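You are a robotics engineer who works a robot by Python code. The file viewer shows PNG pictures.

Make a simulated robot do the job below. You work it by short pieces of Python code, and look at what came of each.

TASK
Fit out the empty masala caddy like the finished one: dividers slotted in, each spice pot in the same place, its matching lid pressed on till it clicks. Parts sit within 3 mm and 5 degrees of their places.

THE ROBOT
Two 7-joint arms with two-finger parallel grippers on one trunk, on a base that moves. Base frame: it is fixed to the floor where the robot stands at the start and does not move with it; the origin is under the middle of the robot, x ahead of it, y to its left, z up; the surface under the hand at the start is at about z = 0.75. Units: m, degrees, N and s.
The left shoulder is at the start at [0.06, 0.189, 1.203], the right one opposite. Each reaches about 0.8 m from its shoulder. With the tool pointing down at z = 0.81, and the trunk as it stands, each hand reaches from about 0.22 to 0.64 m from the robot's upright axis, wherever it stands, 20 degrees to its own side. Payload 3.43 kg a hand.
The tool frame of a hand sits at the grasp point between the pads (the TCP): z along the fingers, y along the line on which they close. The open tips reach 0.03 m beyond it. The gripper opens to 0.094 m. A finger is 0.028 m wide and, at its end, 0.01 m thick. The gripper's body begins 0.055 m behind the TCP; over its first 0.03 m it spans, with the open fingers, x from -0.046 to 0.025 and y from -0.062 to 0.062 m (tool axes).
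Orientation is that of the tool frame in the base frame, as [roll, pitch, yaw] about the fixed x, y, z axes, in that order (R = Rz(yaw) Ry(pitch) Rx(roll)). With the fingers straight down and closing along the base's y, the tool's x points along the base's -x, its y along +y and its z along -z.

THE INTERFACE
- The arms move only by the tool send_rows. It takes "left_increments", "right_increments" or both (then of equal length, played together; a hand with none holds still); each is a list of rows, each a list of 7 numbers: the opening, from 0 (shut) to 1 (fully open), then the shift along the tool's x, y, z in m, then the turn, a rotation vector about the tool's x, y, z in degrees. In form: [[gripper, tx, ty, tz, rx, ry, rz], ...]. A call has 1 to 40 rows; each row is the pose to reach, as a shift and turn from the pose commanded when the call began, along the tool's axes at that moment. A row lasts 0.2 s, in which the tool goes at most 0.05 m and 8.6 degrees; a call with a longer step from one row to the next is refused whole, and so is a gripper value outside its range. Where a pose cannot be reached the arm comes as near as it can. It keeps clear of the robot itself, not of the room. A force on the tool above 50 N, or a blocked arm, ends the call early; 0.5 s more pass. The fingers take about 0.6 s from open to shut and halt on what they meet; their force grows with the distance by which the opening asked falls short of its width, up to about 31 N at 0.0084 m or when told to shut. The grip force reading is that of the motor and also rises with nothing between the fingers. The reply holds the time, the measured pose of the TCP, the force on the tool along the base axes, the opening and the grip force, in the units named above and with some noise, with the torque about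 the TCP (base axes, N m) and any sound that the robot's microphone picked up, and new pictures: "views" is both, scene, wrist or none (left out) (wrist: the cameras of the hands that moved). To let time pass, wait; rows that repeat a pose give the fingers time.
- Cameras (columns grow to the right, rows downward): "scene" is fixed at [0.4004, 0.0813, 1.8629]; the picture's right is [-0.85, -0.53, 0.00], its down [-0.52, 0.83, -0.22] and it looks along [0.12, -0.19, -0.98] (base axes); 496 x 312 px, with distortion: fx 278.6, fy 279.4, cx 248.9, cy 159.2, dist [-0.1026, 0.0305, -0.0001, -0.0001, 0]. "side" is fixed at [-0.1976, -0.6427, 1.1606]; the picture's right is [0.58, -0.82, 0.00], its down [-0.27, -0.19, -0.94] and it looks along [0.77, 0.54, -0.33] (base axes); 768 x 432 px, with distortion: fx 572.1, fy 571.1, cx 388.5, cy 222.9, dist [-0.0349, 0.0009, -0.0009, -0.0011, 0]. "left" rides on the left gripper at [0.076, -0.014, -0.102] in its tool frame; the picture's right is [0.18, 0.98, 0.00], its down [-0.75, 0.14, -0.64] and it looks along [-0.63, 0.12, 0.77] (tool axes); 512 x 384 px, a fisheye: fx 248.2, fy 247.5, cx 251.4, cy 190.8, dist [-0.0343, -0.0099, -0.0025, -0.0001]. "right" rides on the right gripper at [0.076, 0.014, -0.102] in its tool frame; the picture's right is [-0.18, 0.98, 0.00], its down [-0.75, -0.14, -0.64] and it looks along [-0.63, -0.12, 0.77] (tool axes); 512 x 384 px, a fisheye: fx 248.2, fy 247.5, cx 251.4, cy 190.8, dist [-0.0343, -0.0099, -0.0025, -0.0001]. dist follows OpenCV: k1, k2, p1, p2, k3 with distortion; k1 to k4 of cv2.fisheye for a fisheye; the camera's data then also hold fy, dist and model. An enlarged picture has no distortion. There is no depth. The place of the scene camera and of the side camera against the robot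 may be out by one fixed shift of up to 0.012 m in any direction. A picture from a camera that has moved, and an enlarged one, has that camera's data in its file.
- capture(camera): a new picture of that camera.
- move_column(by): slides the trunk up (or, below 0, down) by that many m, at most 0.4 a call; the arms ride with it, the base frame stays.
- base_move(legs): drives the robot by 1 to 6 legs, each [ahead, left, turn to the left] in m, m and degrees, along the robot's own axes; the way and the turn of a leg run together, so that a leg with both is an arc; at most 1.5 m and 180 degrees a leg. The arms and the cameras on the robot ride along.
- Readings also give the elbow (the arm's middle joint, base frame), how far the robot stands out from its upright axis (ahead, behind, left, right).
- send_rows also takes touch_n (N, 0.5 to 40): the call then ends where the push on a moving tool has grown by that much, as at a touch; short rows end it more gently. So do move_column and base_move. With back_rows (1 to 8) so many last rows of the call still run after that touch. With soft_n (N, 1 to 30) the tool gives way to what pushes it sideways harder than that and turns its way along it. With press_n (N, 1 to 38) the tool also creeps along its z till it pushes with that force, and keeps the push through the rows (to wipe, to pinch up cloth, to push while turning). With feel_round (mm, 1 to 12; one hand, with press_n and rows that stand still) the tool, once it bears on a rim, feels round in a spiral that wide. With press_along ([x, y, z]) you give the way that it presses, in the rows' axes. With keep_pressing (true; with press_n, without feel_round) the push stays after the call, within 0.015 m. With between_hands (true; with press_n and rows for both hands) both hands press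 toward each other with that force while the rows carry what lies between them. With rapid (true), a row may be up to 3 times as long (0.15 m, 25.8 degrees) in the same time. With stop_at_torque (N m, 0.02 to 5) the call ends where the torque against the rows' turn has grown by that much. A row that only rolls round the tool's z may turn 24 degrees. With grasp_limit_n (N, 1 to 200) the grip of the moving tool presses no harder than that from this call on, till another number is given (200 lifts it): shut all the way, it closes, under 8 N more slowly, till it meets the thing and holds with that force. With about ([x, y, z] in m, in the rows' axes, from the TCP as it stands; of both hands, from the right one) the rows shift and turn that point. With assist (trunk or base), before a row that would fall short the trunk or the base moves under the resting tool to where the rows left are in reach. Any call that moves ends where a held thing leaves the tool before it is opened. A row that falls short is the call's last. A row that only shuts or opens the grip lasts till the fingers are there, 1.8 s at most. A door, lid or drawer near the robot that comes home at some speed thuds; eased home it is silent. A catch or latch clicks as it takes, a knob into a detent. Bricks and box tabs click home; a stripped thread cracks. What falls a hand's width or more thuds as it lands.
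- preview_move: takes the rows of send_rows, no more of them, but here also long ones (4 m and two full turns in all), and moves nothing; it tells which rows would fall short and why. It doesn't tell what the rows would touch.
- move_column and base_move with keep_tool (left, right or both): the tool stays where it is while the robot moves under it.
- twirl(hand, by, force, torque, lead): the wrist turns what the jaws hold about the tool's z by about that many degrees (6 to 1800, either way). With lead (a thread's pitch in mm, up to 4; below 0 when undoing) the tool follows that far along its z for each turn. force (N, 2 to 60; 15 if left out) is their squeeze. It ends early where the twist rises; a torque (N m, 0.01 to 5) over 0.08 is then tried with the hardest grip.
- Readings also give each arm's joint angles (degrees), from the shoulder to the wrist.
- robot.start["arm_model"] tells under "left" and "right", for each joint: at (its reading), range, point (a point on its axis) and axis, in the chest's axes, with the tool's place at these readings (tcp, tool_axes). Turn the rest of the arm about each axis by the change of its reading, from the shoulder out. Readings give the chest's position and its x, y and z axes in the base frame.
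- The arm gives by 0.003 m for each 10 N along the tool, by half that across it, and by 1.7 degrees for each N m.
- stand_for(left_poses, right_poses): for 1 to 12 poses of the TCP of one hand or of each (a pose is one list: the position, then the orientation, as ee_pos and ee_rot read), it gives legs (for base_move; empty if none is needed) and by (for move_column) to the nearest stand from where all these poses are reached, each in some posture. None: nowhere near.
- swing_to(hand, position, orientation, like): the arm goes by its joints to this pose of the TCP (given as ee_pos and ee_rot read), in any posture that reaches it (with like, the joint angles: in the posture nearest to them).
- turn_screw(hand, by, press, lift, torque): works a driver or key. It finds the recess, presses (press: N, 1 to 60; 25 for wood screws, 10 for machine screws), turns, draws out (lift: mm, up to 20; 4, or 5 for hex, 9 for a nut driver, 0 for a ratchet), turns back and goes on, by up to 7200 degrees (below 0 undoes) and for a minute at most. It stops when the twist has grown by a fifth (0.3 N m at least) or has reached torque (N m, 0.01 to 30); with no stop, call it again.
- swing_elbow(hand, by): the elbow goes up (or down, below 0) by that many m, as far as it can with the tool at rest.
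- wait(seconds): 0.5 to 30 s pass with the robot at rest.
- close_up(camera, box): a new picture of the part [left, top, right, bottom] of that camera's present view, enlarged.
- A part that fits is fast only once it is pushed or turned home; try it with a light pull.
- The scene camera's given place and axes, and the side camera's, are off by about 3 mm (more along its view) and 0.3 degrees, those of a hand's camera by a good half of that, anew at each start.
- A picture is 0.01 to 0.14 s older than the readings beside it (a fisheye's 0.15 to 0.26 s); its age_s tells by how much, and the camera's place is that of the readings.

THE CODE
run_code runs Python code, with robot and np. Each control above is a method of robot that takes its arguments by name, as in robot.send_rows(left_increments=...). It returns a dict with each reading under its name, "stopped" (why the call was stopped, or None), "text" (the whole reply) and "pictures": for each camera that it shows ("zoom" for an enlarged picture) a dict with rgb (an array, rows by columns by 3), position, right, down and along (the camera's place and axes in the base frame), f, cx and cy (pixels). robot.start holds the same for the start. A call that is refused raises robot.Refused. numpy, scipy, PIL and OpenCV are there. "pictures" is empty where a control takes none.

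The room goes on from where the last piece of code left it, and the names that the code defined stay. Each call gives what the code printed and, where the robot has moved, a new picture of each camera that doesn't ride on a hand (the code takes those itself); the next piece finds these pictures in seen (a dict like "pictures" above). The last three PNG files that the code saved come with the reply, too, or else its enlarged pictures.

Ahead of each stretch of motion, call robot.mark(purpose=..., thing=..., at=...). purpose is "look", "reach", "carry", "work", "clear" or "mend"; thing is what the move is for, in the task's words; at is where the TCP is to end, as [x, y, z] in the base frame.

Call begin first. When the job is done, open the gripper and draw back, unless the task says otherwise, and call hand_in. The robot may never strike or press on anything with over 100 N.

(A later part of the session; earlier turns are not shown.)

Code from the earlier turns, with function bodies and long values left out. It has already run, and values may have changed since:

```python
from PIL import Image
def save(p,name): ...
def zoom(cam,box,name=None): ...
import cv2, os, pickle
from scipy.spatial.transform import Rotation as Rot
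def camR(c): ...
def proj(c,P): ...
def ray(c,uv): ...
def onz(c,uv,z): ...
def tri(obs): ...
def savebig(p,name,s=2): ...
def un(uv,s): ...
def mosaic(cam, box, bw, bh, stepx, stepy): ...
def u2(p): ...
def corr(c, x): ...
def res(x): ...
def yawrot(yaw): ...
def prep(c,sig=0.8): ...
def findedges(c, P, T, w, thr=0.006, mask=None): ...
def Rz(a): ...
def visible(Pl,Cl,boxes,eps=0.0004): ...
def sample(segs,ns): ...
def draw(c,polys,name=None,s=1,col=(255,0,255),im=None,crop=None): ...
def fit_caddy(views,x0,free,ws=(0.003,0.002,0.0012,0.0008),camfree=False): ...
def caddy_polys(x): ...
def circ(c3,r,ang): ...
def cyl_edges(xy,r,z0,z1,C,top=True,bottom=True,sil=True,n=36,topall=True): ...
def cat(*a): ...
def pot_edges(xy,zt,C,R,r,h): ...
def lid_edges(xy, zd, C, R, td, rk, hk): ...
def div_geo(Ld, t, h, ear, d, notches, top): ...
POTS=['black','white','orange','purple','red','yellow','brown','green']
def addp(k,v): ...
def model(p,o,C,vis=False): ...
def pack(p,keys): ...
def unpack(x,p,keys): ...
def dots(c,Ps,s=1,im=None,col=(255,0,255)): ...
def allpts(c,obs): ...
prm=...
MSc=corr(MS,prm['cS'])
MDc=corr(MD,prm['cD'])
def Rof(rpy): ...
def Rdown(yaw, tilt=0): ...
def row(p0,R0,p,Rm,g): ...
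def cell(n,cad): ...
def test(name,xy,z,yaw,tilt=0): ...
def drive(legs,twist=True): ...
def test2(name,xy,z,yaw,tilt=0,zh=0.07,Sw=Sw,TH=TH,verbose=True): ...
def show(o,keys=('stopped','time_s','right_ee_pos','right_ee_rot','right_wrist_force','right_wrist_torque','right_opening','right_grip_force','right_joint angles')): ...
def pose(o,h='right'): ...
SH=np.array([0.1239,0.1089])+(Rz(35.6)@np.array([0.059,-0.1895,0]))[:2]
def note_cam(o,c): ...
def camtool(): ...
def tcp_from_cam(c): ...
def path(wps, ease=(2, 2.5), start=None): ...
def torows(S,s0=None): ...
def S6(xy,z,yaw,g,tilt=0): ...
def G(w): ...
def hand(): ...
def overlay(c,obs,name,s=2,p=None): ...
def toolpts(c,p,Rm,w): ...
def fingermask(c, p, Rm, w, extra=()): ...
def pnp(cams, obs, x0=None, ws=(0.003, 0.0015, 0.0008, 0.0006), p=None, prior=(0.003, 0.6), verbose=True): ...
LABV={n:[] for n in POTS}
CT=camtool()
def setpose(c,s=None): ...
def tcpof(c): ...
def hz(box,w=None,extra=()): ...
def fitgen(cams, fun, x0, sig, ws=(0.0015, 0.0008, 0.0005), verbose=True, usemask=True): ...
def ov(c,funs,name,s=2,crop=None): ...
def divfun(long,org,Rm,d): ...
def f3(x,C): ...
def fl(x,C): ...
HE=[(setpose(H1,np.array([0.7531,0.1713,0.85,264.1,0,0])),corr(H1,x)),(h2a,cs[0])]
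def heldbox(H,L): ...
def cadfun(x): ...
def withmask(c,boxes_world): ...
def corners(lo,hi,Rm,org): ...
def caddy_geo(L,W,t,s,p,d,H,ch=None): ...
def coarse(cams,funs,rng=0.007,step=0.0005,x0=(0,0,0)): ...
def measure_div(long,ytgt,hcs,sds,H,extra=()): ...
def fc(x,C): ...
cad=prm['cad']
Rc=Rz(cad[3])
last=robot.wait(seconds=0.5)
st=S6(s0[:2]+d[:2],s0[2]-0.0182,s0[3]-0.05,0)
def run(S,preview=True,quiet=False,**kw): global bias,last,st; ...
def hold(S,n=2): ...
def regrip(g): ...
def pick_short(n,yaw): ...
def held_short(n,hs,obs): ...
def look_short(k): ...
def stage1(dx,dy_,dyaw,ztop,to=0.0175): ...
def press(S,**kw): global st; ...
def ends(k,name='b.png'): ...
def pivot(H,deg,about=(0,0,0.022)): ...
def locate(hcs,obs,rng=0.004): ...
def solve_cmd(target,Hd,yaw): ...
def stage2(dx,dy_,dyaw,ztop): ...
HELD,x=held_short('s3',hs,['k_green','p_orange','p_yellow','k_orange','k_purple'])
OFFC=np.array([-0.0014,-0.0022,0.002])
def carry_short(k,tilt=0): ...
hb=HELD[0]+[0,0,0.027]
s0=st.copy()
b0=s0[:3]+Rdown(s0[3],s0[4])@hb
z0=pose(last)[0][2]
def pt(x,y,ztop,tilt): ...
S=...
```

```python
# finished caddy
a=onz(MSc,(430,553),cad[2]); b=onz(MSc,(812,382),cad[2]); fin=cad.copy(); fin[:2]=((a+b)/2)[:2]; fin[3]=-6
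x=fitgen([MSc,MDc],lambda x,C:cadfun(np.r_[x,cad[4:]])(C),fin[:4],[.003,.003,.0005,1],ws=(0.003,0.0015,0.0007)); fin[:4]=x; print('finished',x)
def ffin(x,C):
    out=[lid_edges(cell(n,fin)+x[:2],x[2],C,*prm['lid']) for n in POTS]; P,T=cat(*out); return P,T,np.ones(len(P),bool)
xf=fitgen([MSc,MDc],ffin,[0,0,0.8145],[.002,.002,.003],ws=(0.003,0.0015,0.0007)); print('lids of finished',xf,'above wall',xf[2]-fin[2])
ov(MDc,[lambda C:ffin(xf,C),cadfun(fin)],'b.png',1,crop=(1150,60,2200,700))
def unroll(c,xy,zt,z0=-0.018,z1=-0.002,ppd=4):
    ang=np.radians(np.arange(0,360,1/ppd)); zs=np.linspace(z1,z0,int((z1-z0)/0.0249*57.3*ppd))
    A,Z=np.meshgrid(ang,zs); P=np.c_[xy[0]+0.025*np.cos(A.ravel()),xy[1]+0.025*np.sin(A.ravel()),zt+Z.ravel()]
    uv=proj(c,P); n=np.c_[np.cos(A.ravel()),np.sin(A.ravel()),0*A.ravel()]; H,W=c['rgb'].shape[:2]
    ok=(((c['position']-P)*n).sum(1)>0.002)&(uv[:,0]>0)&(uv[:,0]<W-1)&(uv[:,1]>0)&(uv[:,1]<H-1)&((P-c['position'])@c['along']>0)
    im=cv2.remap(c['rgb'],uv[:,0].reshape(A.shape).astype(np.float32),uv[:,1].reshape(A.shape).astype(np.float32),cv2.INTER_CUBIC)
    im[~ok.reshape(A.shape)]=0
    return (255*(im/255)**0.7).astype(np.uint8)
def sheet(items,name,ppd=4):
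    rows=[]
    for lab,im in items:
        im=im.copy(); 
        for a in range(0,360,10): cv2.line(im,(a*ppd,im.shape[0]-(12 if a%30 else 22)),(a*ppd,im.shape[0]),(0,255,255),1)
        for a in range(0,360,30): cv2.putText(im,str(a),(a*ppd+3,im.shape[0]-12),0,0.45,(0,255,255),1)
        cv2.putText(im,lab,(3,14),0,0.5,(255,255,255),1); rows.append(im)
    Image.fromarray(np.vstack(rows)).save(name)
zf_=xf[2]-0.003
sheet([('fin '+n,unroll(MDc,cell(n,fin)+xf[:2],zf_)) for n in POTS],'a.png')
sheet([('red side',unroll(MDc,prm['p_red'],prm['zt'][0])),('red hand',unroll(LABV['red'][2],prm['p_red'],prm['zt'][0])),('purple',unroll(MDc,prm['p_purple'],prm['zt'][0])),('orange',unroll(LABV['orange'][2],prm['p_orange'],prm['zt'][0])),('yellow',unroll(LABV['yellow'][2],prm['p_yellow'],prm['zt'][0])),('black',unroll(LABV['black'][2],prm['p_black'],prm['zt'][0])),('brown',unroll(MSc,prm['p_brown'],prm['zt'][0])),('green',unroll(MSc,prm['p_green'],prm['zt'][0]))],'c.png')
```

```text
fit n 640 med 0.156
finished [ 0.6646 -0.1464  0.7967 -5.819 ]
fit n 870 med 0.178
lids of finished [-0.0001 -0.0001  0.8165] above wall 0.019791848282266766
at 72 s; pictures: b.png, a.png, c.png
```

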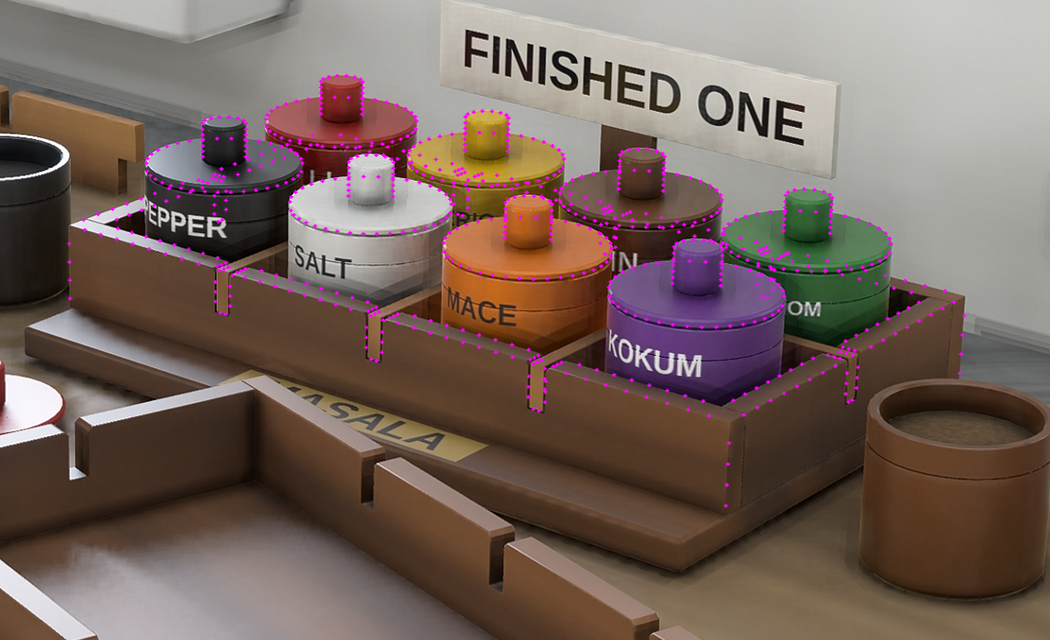

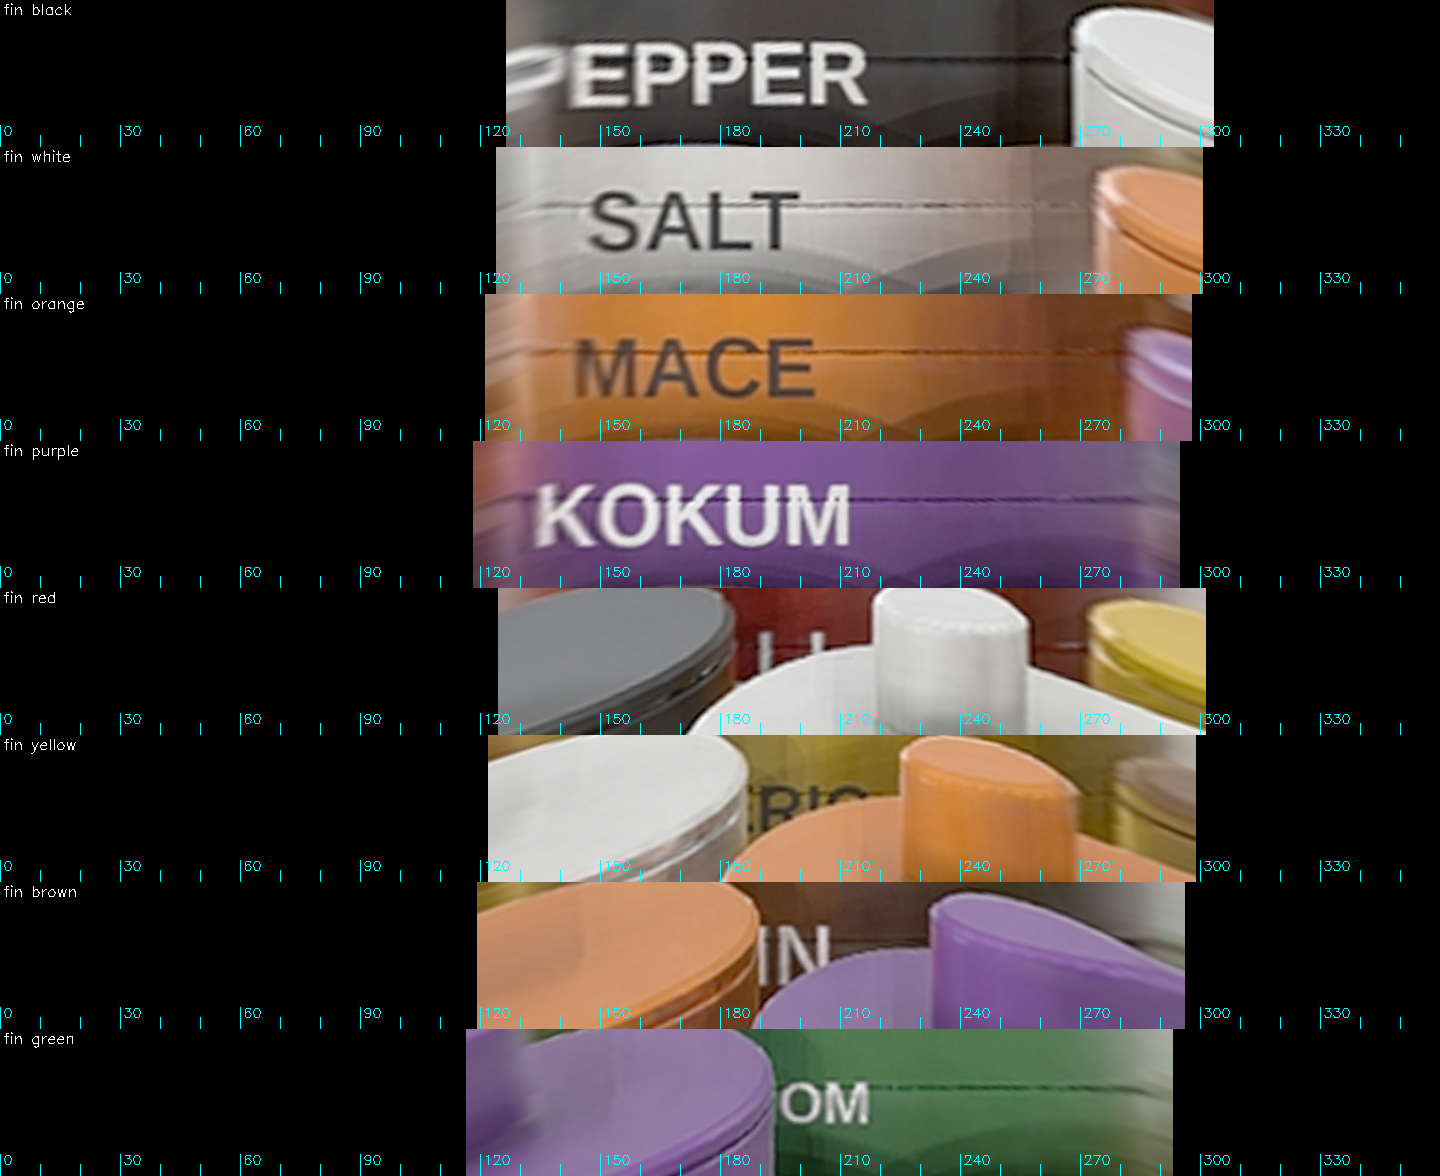

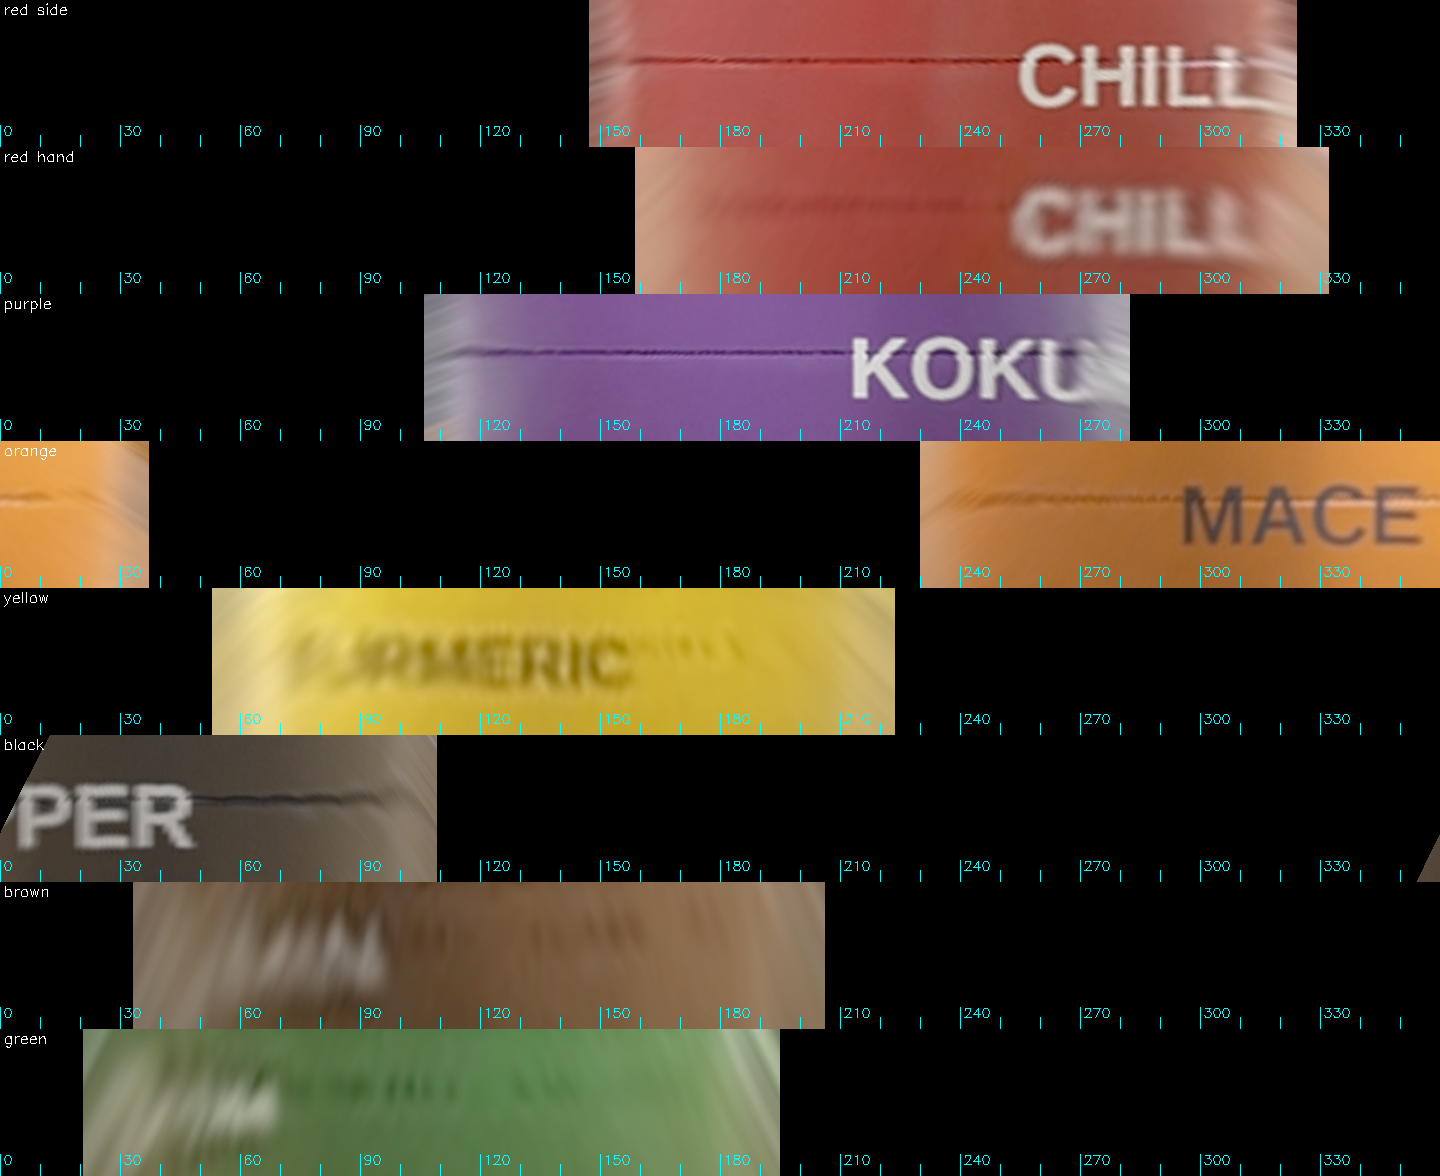

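```python
PHI={'red':288.7,'purple':252.2,'orange':325.4,'yellow':115.2,'black':5.9,'brown':63.2,'green':26.4,'white':0.}
REND={'black':42.8,'white':25.8,'orange':29.8,'purple':38.3,'red':31.8,'yellow':42.8,'brown':33.3,'green':43.1}
def refit_cad():
    global cad,Rc
    vs=[corr(zoom('side',b),prm['cD']) for b in([320,245,448,317],[380,280,508,365])]+[corr(zoom('scene',[238,118,325,188]),prm['cS'])]
    p,Rm=st[:3]+OFFC,Rdown(st[3],st[4])
    for c in vs: c['mask']=fingermask(c,p,Rm,last['right_opening'])
    x=fitgen(vs,lambda x,C:cadfun(np.r_[x[:2],cad[2],x[2],cad[4:]])(C),cad[[0,1,3]],[.002,.002,1],ws=(0.002,0.001,0.0005))
    print('caddy change',x-cad[[0,1,3]]); prm['cad'][[0,1,3]]=x; cad=prm['cad']; Rc=Rz(cad[3])
refit_cad()
def armdir(xy): return np.degrees(np.arctan2(xy[1]-SH[1],xy[0]-SH[0]))
def j7(xy,psi): return 180+armdir(xy)-psi
def fclear(xy,psi,others,outer,inner=0.025):
    best=0.03
    for q in others:
        l=(Rz(-psi)@np.r_[np.array(q)-xy,0])[:2]
        dx=max(abs(l[0])-0.014,0); dy=max(abs(l[1])-outer,inner-abs(l[1]),0); best=min(best,np.hypot(dx,dy)-0.025)
    return best
ORDER=['purple','green','brown','white','black','red','yellow','orange']
def plan(order,done,psi0,xy0):
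    front=cad[3]+180; best={psi0:(0,[])}; prev=xy0
    for i,n in enumerate(order):
        placed=done+order[:i]; opts=[]; xy=prm['p_'+n]; c=cell(n,cad)
        for pl in front+np.arange(-210,211,5):
            for k in(-360,0,360):
                pk=pl-(front-PHI[n]+k)
                if abs(j7(c,pl))>155 or abs(j7(xy,pk))>155: continue
                if n=='purple' and not 140<=pk<=160: continue
                if n=='white' and 'white' not in SEEN and not 35<=pk<=55: continue
                c1=fclear(c,pl,[cell(m,cad) for m in placed],0.0375); c2=fclear(xy,pk,[prm['p_'+m] for m in order[i+1:]],0.042)
                if c1<0.0025: continue
                cost=max(abs(pl-pk)/8.2,np.linalg.norm(c-xy)/0.045)+max(0,0.008-c1)*1500+max(0,0.012-c2)*1000+abs(j7(c,pl))/60
                opts.append((pk,pl,cost,c1,c2))
        nb={}
        for pk,pl,cost,c1,c2 in opts:
            v=min(((b[0]+max(abs(pk-p)/8.2,np.linalg.norm(prev-xy)/0.045)+cost,b[1]) for p,b in best.items()),key=lambda t:t[0])
            if pl not in nb or v[0]<nb[pl][0]: nb[pl]=(v[0],v[1]+[(n,pk,pl,c1,c2)])
        best=nb; prev=c
    return min(best.values(),key=lambda t:t[0])
SEEN=[]
tot,PL=plan(ORDER,[],st[3],st[:2]); print(tot)
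for n,pk,pl,c1,c2 in PL: print(n,'pick %.0f (j7 %.0f) place %.0f (j7 %.0f) clear %.1f %.1f'%(pk,j7(prm['p_'+n],pk),pl,j7(cell(n,cad),pl),c1*1e3,c2*1e3))
for a,b in HE:
    s=a['st']; p,Rm=tcpof(b); print(np.round(s[:4],3),np.round((p-s[:3])*1e3,1),np.round(Rot.from_matrix(Rm@Rdown(s[3],s[4]).T).as_rotvec(degrees=True),2))
```

```text
fit n 573 med 0.124
caddy change [ 0.0005 -0.0003  0.2268]
210.71545130866417
purple pick 142 (j7 -8) place 46 (j7 61) clear 30.0 30.0
green pick -9 (j7 132) place 121 (j7 -6) clear 9.3 30.0
brown pick 8 (j7 130) place 101 (j7 22) clear 9.3 30.0
white pick 35 (j7 154) place 191 (j7 -63) clear 19.7 22.3
black pick 131 (j7 57) place 281 (j7 -139) clear 9.3 30.0
red pick 279 (j7 -35) place 146 (j7 -1) clear 20.8 30.0
yellow pick 160 (j7 52) place 201 (j7 -68) clear 3.0 30.0
orange pick 280 (j7 -55) place 111 (j7 5) clear 3.0 30.0
[  0.753   0.171   0.85  264.1  ] [ 0.7 -1.1 -1.5] [ 0.01  0.23 -0.11]
[  0.753   0.171   0.8   264.2  ] [ 0.  -2.5 -0.3] [-0.09 -0.01 -0.16]
[  0.434  -0.229   0.847 246.094] [-2.4 -3.3  1.4] [-0.07 -0.04 -0.03]
[  0.661   0.213   0.8   264.134] [-0.4 -2.7 -0.2] [-0.08 -0.07  0.1 ]
[  0.487  -0.182   0.843 156.094] [-2.3 -1.3  0.9] [-0.19  0.07  0.03]
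[  0.488  -0.183   0.829 156.174] [-2.3 -1.7  1.3] [-0.17  0.05 -0.04]
[  0.487  -0.183   0.825 156.204] [-1.6 -2.2  0.2] [-0.16  0.11 -0.09]
[ 0.686  0.151  0.8   84.03 ] [-0.6 -0.7 -0.1] [-0.04  0.32  0.13]
[  0.463  -0.236   0.843 156.094] [-1.6 -2.4  2.3] [-0.32  0.08  0.08]
[  0.462  -0.235   0.827 156.014] [-1.4 -2.4  1.9] [-0.32  0.08  0.16]
[  0.462  -0.235   0.823 155.964] [-1.4 -2.2  2.1] [-0.33  0.05  0.2 ]
[  0.462  -0.236   0.819 155.964] [-1.1  0.7 -0.6] [0.09 0.55 0.14]
[  0.462  -0.236   0.819 155.964] [-2.1 -2.2  3.6] [-0.1   0.48  0.17]
[  0.461  -0.235   0.824 155.964] [-0.9 -2.3  1.9] [-0.19  0.04 -0.35]
[  0.461  -0.236   0.823 156.364] [-1.8 -1.7  2.2] [-0.22  0.05 -0.21]
[ 0.719  0.146  0.8   84.092] [-0.6 -0.   1.6] [-0.18 -0.05  0.22]
[  0.439  -0.29    0.843 156.094] [-1.5 -2.9  2.4] [-0.31 -0.16  0.01]
[  0.441  -0.29    0.823 156.094] [-1.8 -2.2  1.7] [-0.3   0.19 -0.05]
at 72 s; pictures: 390_zoom.png, 391_zoom.png, 392_zoom.png
```

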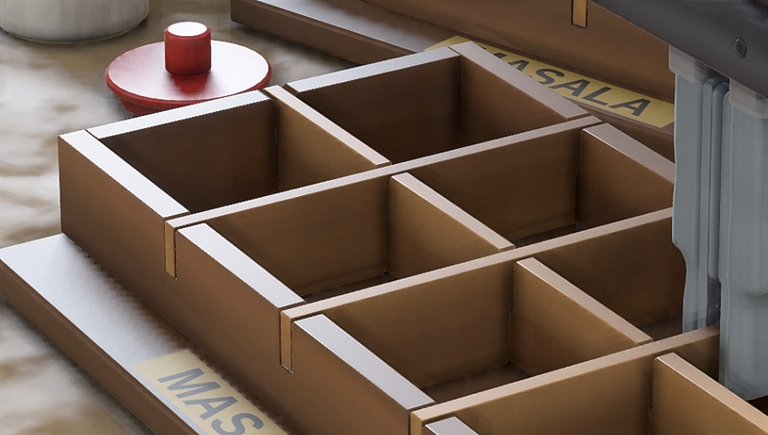

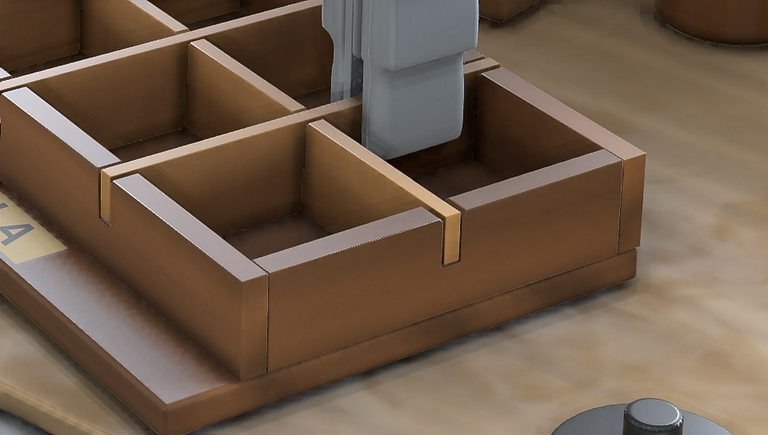

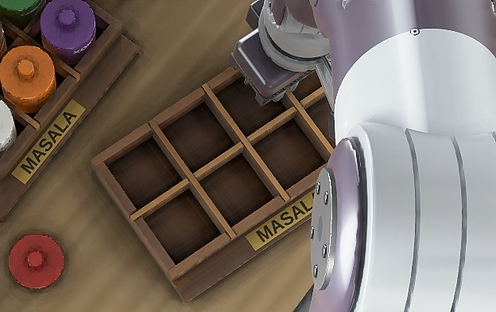

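```python
CT=(CT[0]+[0.0011,-0.0001,0],CT[1])
OFFC=np.array([-0.0006,-0.0023,0.0019])
def off_at(xy):
    f=np.clip((xy[1]+0.2)/0.37,0,1); return OFFC*(1-f)+np.array([-0.0003,-0.0013,0.0015])*f
ZT=prm['zt'][0]
def arc_mid(a,b,rmin=0.215):
    # a point that keeps the way clear of the shoulder, or None
    d=b-a; t=np.clip((SH-a)@d/(d@d),0,1); q=a+t*d; r=np.linalg.norm(q-SH)
    if r>=rmin or t<0.12 or t>0.88: return None
    return t,SH+(q-SH)/r*(rmin+0.025)
def transit(T,yaw,g,zlift,ztop,zhover,tilt=0,vdown=0.014,vup=0.02,g0=None,zend=None):
    g0=st[5] if g0 is None else g0; a=st[:2].copy(); b=np.array(T[:2]); dv=b-a; n=np.linalg.norm(dv); e=min(0.012,0.1*n)/n; dy=yaw-st[3]
    W=[(S6(a,zlift,st[3],g0,st[4]),vup,0.006),(S6(a+dv*e,ztop,st[3]+dy*e*.5,g0,st[4]),0.035,0.025)]
    m=arc_mid(a,b)
    if m: W.append((S6(m[1],ztop,st[3]+dy*m[0],g0+(g-g0)*m[0],st[4]+(tilt-st[4])*m[0]),0.045,0.12))
    W.append((S6(b-dv*e,max(ztop-0.004,zhover+0.012),yaw-dy*e*.5,g,tilt),0.045,0.02))
    if zend is None: W.append((S6(b,zhover,yaw,g,tilt),vdown,0))
    else: W+=[(S6(b,zhover,yaw,g,tilt),0.025,0.005),(S6(b,zend,yaw,g,tilt),vdown,0)]
    return path(W)
def potfun(xyz): return lambda C:(*pot_edges(xyz[:2],xyz[2],C,*prm['pot']),np.ones(len(pot_edges(xyz[:2],xyz[2],C,*prm['pot'])[0]),bool))
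def pick_pot(n,yaw,tilt=0,gopen=None,what='spice pot'):
    xy=prm['p_'+n]; T=np.r_[xy,ZT-0.0065]-Rdown(yaw,tilt)@[0,0,0.0235]-off_at(xy)
    robot.mark(purpose='clear',thing=what,at=[float(st[0]),float(st[1]),float(st[2]+0.035)])
    regrip(gopen)
    robot.mark(purpose='reach',thing=n+' spice pot',at=[float(v) for v in T])
    run(transit(T,yaw,G(0.066),0.853,0.882,0.85,tilt,zend=T[2])); regrip(0)
def held_pot(n):
    hs=[hz([150,30,350,230]),hz([190,70,310,190])]
    p,Rm=tcpof(hs[0]); x0=np.r_[prm['p_'+n],ZT]-off_at(prm['p_'+n])
    s=coarse(hs,[potfun(x0)],0.004)
    x=fitgen(hs,lambda x,C:potfun(x)(C),x0-s,[.002,.002,.0007])
    H=Rm.T@(x-p); print('held pot',H,'vs planned',x-x0); ov(hs[0],[potfun(x)],'a.png'); return H,x,hs
n,pk,pl=PL[0][:3]
pick_pot(n,pk,5,G(0.018),'short divider'); HP,xp,hs=held_pot(n)
savebig(zoom('side',[525,215,640,310]),'b.png',1.5)
```

```text
rows 1 t 73.1 cmd [  0.4401  -0.2903   0.8115 156.0937   0.1      0.1915] err mm [-1.1 -2.9  2.5] deg [-0.13 -0.05  0.21] F [-0.4, -0.4, -0.6] open 0.018 gf 0.0 j [96.6, 32.0, 66.2, 70.7, 0.1, 10.9, -37.3] chest z 1.2003
rows 14 t 76.4 cmd [  0.6756  -0.4191   0.8165 142.2      5.       0.7021] err mm [-0.9 -4.6  3.1] deg [ 0.11  0.3  -0.11] F [-0.1, -0.2, 0.1] open 0.066 gf 0.1 j [82.2, 85.8, 10.9, 28.9, 0.7, 49.6, -9.1] chest z 1.1953
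rows 1 t 77.7 cmd [  0.6756  -0.4191   0.8165 142.2      5.       0.    ] err mm [-0.6 -4.4  3.7] deg [-0.11 -0.3  -0.19] F [0.1, -0.8, -0.2] open 0.0003 gf 23.6 j [82.4, 84.3, 12.3, 29.9, 1.2, 48.2, -9.6] chest z 1.1953
fit n 23 med 0.15
held pot [0.0046 0.0001 0.0166] vs planned [-0.004   0.0033 -0.    ]
at 78 s; pictures: scene, side, a.png, b.png
```

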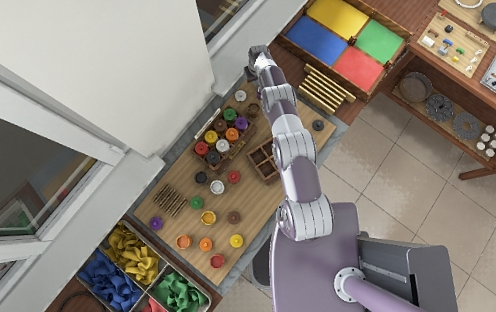

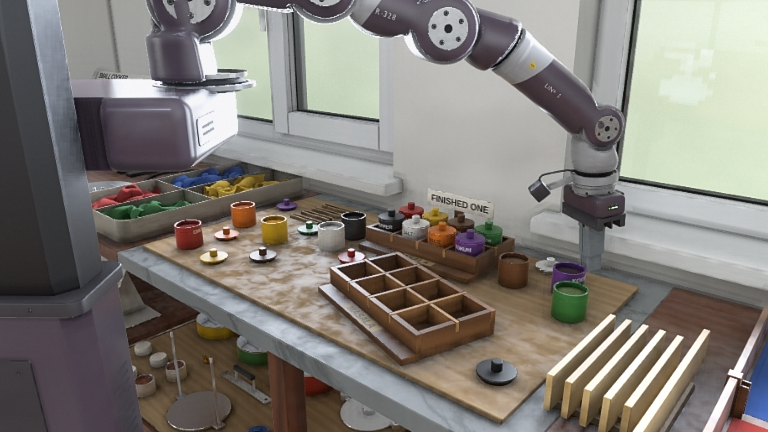

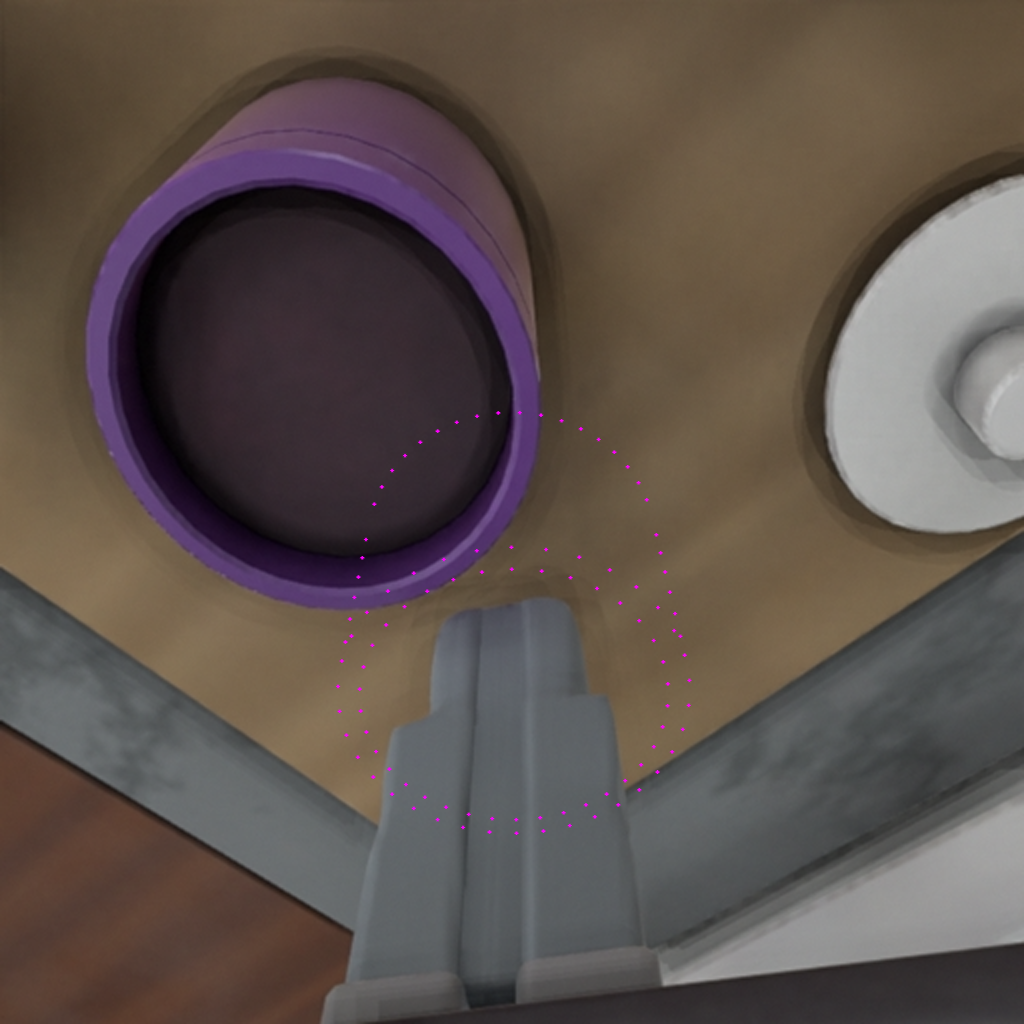

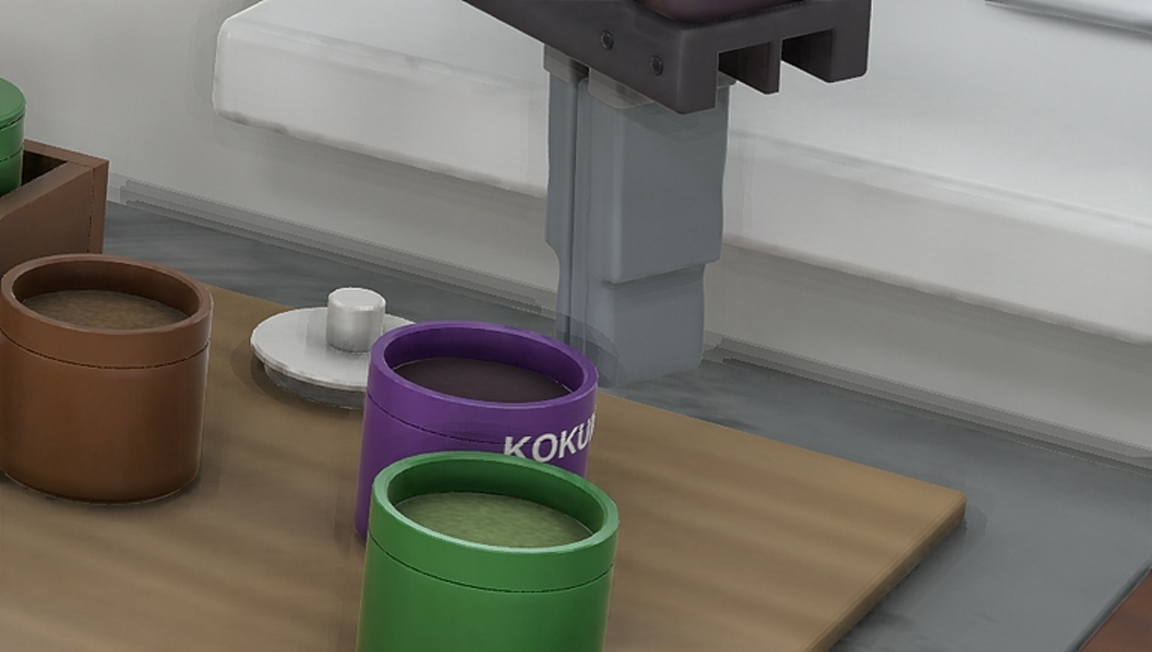

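```python
print(last['text'])
h=hz([150,0,350,200]); hb_=hz([300,60,420,180]); sdv=corr(zoom('side',[520,230,630,320]),prm['cD']); scv=corr(zoom('scene',[225,62,308,114]),prm['cS'])
g=onz(hs[0],u2((313,372)),ZT-0.002)+off_at(prm['p_purple']); print(g)
s=coarse([sdv,scv],[potfun(np.r_[g[:2],ZT])],0.008); 
xpp=fitgen([sdv,scv],lambda x,C:potfun(np.r_[x,ZT])(C),g[:2]-s[:2],[.003,.003]); print('purple now',xpp,'moved',xpp-prm['p_purple'],np.linalg.norm(xpp-prm['p_purple']),'in tool',Rdown(st[3]).T@np.r_[xpp-prm['p_purple'],0])
p,Rm=st[:3]+OFFC,Rdown(st[3],st[4])
im=dots(sdv,np.vstack([potfun(np.r_[xpp,ZT])(sdv['position'])[0],potfun(np.r_[prm['p_purple'],ZT])(sdv['position'])[0]]),1.5); im=dots(sdv,toolpts(None,p,Rm,0.0),1.5,im,(0,255,255)); Image.fromarray(im).save('a.png')
savebig(scv,'b.png'); sheet([('purple',unroll(sdv,xpp,ZT)),('old',unroll(MDc,prm['p_purple'],ZT))],'c.png')
```

```text
time_s: 77.7
left_ee_pos: [0.1926, 0.6289, 1.0263]
left_ee_rot: [-179.9, -0.1, -144.5]
left_wrist_force: [-1.1, -0.3, -0.5]
left_mean force: [-0.22, 0.23, -0.15]
left_wrist_torque: [-0.03, 0.02, 0.01]
left_opening: 0.0939
left_grip_force: 0.0
left_joint angles: [33.0, 21.3, 18.6, 108.4, 0.0, 31.7, -33.0]
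left_elbow: [0.1299, 0.4724, 1.4421]
right_ee_pos: [0.675, -0.4235, 0.8202]
right_ee_rot: [179.9, 5.3, 142.0]
right_wrist_force: [0.1, -0.8, -0.2]
right_mean force: [-0.04, 0.33, 0.18]
right_wrist_torque: [0.03, -0.01, 0.0]
right_opening: 0.0003
right_grip_force: 23.6
right_joint angles: [82.4, 84.3, 12.3, 29.9, 1.2, 48.2, -9.6]
right_elbow: [0.4892, -0.2383, 1.1602]
right joints allow a turn about the tool's z of: [180.0, -160.0]
trunk travel left (down, up): [-0.768, 0.222]
robot x, y, heading: [0.1233, 0.1075, 35.5]
stands out: [0.415, 0.26, 0.444, 0.796]
chest position: [0.123, 0.1074, 1.1953]
chest axes: [[0.8127, 0.5827, -0.0006], [-0.5827, 0.8127, 0.0012], [0.0012, -0.0006, 1.0]]
[ 0.626  -0.3997  0.8014]
fit n 158 med 0.162
purple now [ 0.6294 -0.4043] moved [-0.0472  0.0183] 0.05066513093874127 in tool [ 0.0486 -0.0145  0.    ]
at 78 s; pictures: a.png, b.png, c.png
```

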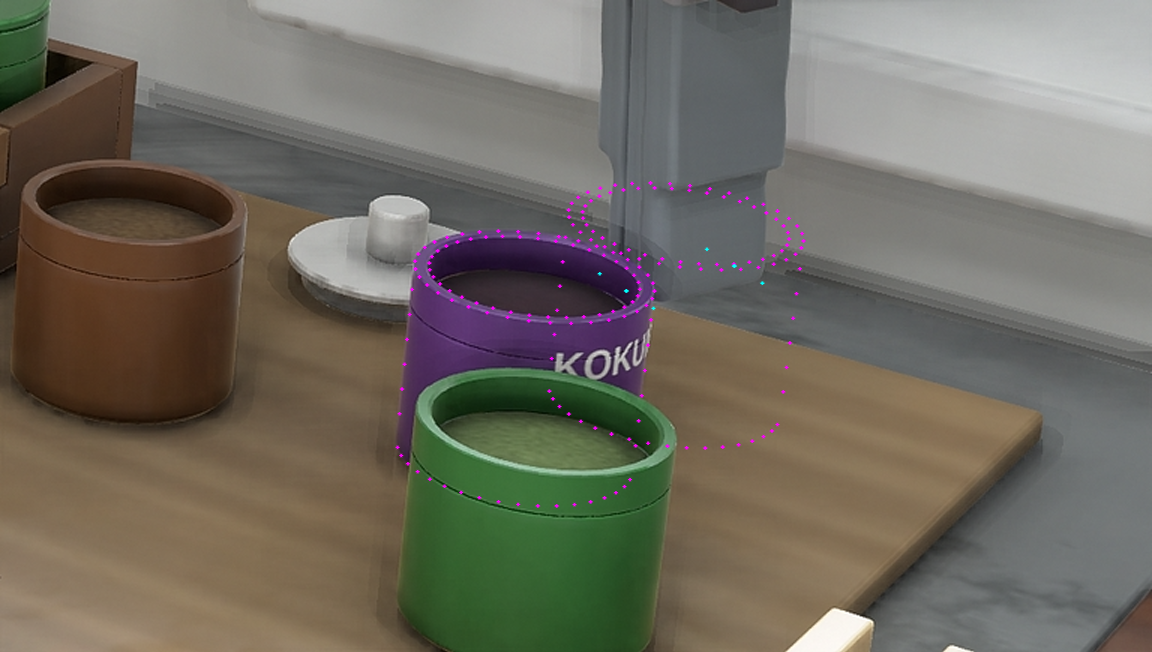

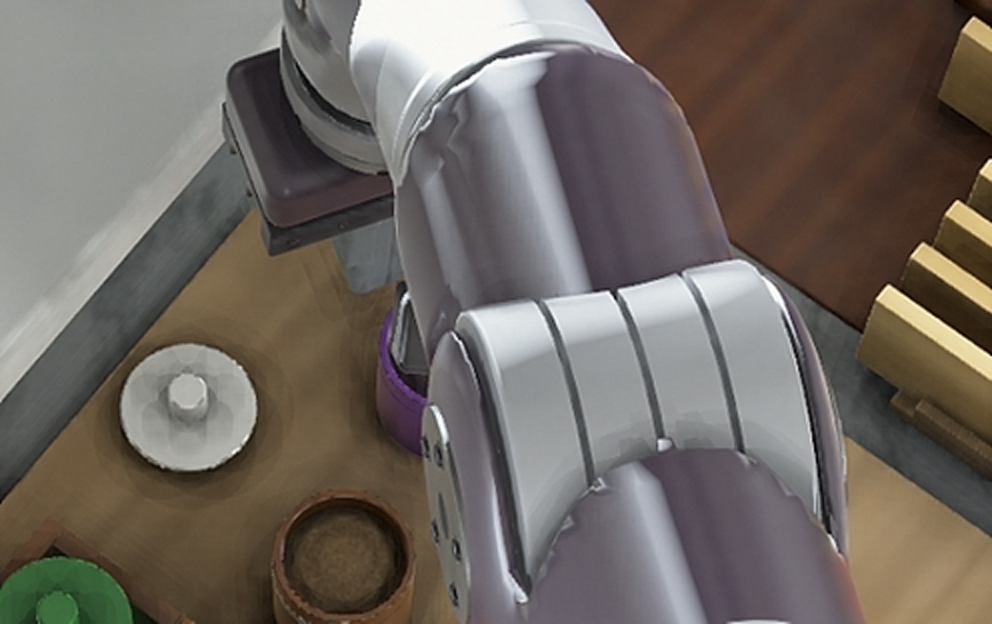

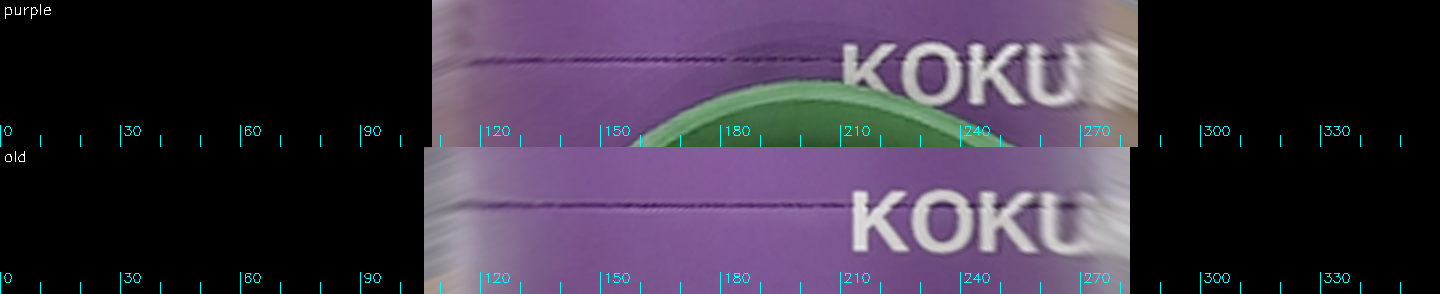

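```python
prm['p_purple']=xpp.copy(); PHI['purple']=249.9
n='purple'; pk=135.; xy=prm['p_purple']; print(fclear(xy,pk,[prm['p_green'],prm['p_brown']],0.043))
T=np.r_[xy,ZT+0.0165]-OFFC
robot.mark(purpose='mend',thing='purple spice pot',at=[float(v) for v in T])
S=path([(S6(st[:2],0.846,st[3],G(0.01),5),0.018,0.008),(S6(T[:2],0.852,pk,G(0.066),0),0.02,0.008),(S6(T[:2],T[2],pk,G(0.066),0),0.012,0)])
run(S)
def pot_in_tool(n,name='a.png'):
    hs=[hz([150,30,350,230]),hz([190,70,310,190])]
    p,Rm=tcpof(hs[0]); x0=np.r_[prm['p_'+n],ZT]-off_at(prm['p_'+n])
    s=coarse(hs,[potfun(x0)],0.005)
    x=fitgen(hs,lambda x,C:potfun(x)(C),x0-s,[.002,.002,.0007])
    H=Rm.T@(x-p); print('pot in tool',H); ov(hs[0],[potfun(x)],name); return H,x,hs
HP,xp,hs=pot_in_tool(n); savebig(zoom('side',[520,230,630,320]),'b.png',1.5)
```

```text
0.005785851893340584
rows 9 t 79.9 cmd [  0.63    -0.402    0.8161 135.       0.       0.7021] err mm [-1.6 -2.   4.3] deg [-0.42 -0.14 -0.2 ] F [-0.1, 0.1, 0.3] open 0.0655 gf 0.0 j [84.2, 73.9, 20.6, 40.3, -0.2, 44.7, -3.3] chest z 1.1953
fit n 190 med 0.104
pot in tool [ 0.0007 -0.      0.0181]
at 80 s; pictures: scene, side, a.png, b.png
```

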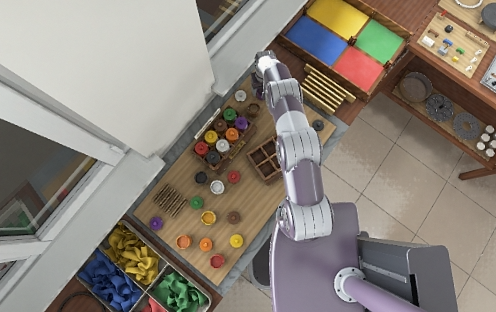

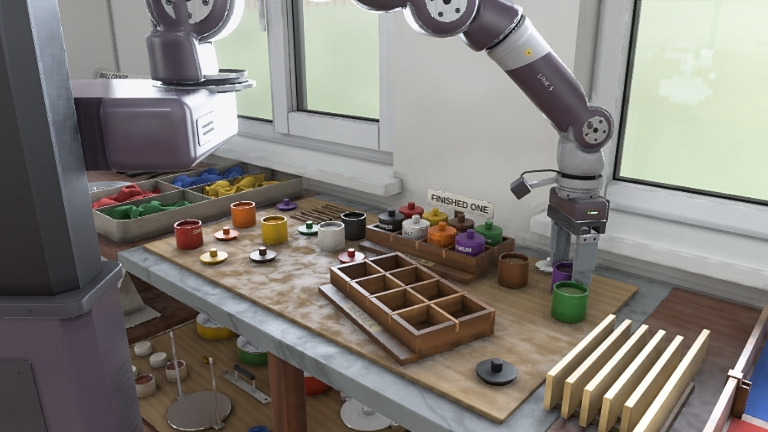

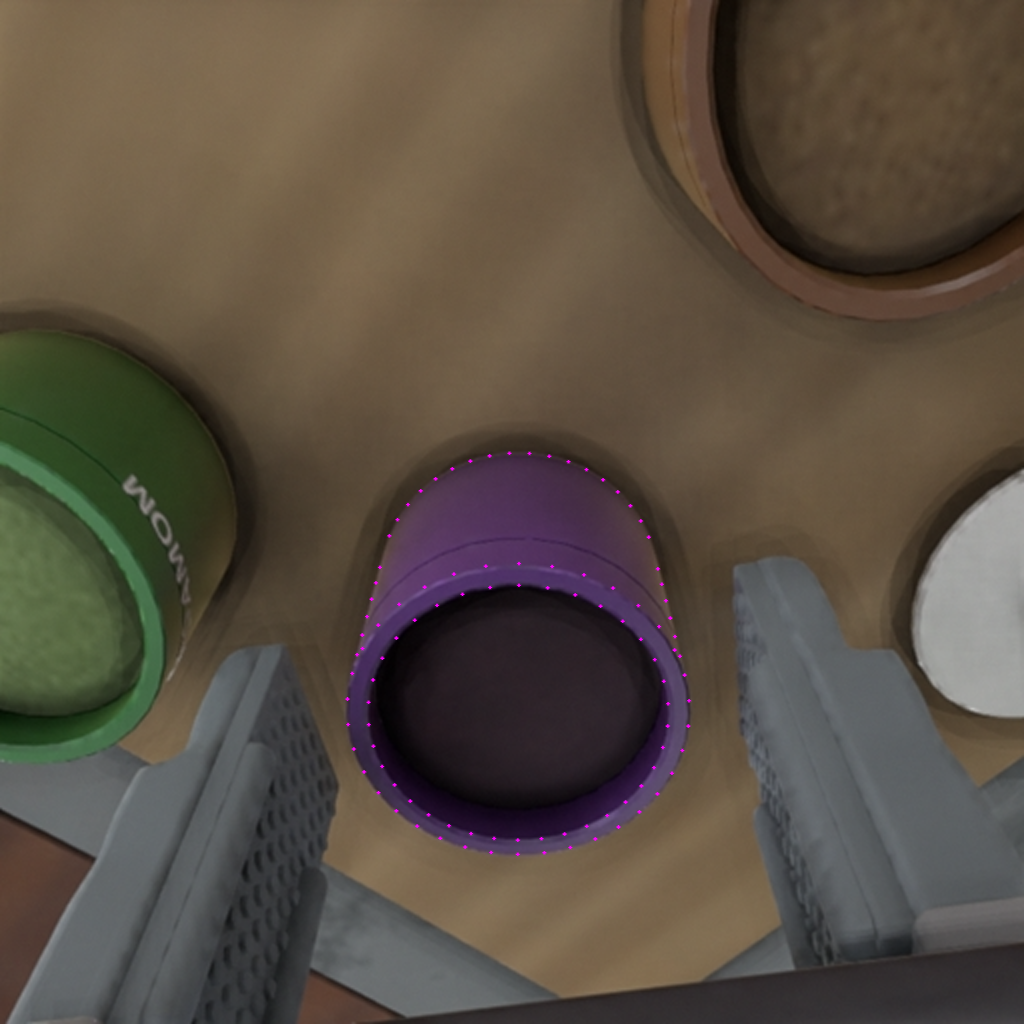

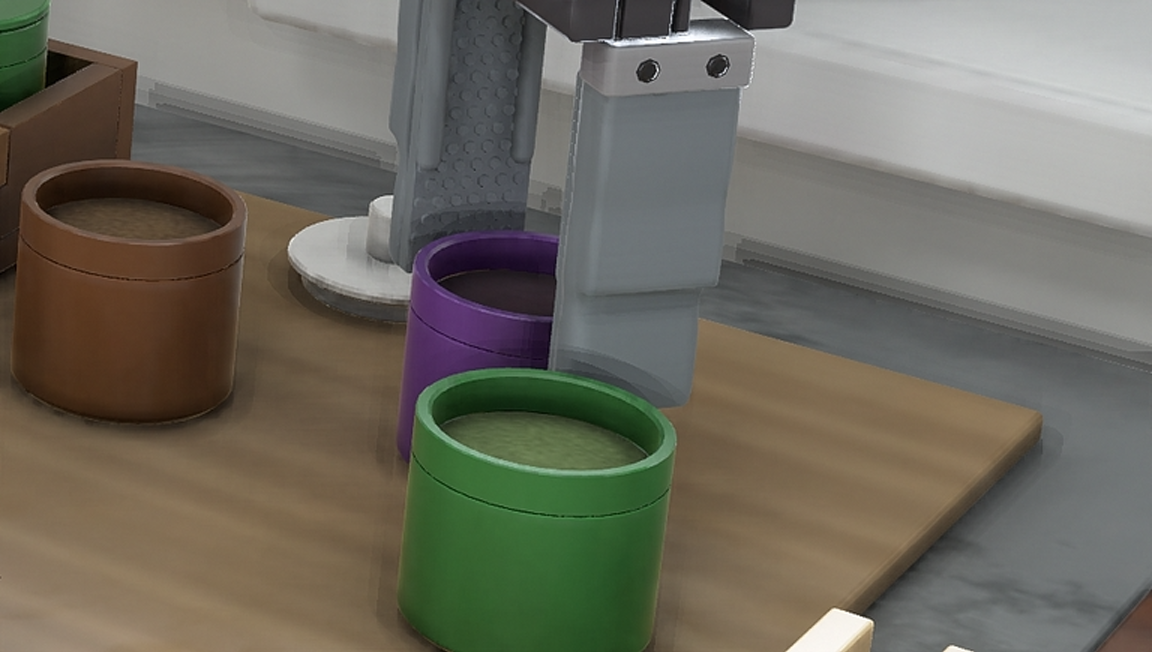

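```python
hg=hz([110,90,210,190]); xg=pnp([hs[0],hg],['p_green','p_purple','k_white','p_brown'],x0=np.r_[np.r_[prm['p_purple'],ZT]-xp,0,0,0],ws=(0.0015,0.0008))
sheet([('green',unroll(corr(hg,xg),prm['p_green'],ZT))],'c.png')
s0=st.copy()
run([S6(s0[:2],s0[2]-0.0025,s0[3],G(0.055)),S6(s0[:2],s0[2]-0.0025,s0[3],G(0.050)),S6(s0[:2],s0[2]-0.0025,s0[3],G(0.045)),S6(s0[:2],s0[2]-0.0025,s0[3],G(0.045))],preview=False)
HP,xp,hs=pot_in_tool(n); savebig(zoom('side',[520,230,630,320]),'b.png',1.5)
```

```text
pnp n 288 med 0.117 shift [-0.3  -1.26  3.22] turn [-0.49 -0.14 -0.25]
rows 4 t 80.9 cmd [  0.63    -0.402    0.8136 135.       0.       0.4787] err mm [-0.6 -3.1  4.7] deg [-0.42 -0.14 -0.2 ] F [-0.3, -1.1, 2.4] open 0.0495 gf 17.0 j [84.2, 74.5, 20.4, 39.9, -0.3, 44.8, -3.2] chest z 1.1953
fit n 131 med 0.107
pot in tool [0.0015 0.0002 0.016 ]
at 81 s; pictures: scene, side, c.png, a.png, b.png
```

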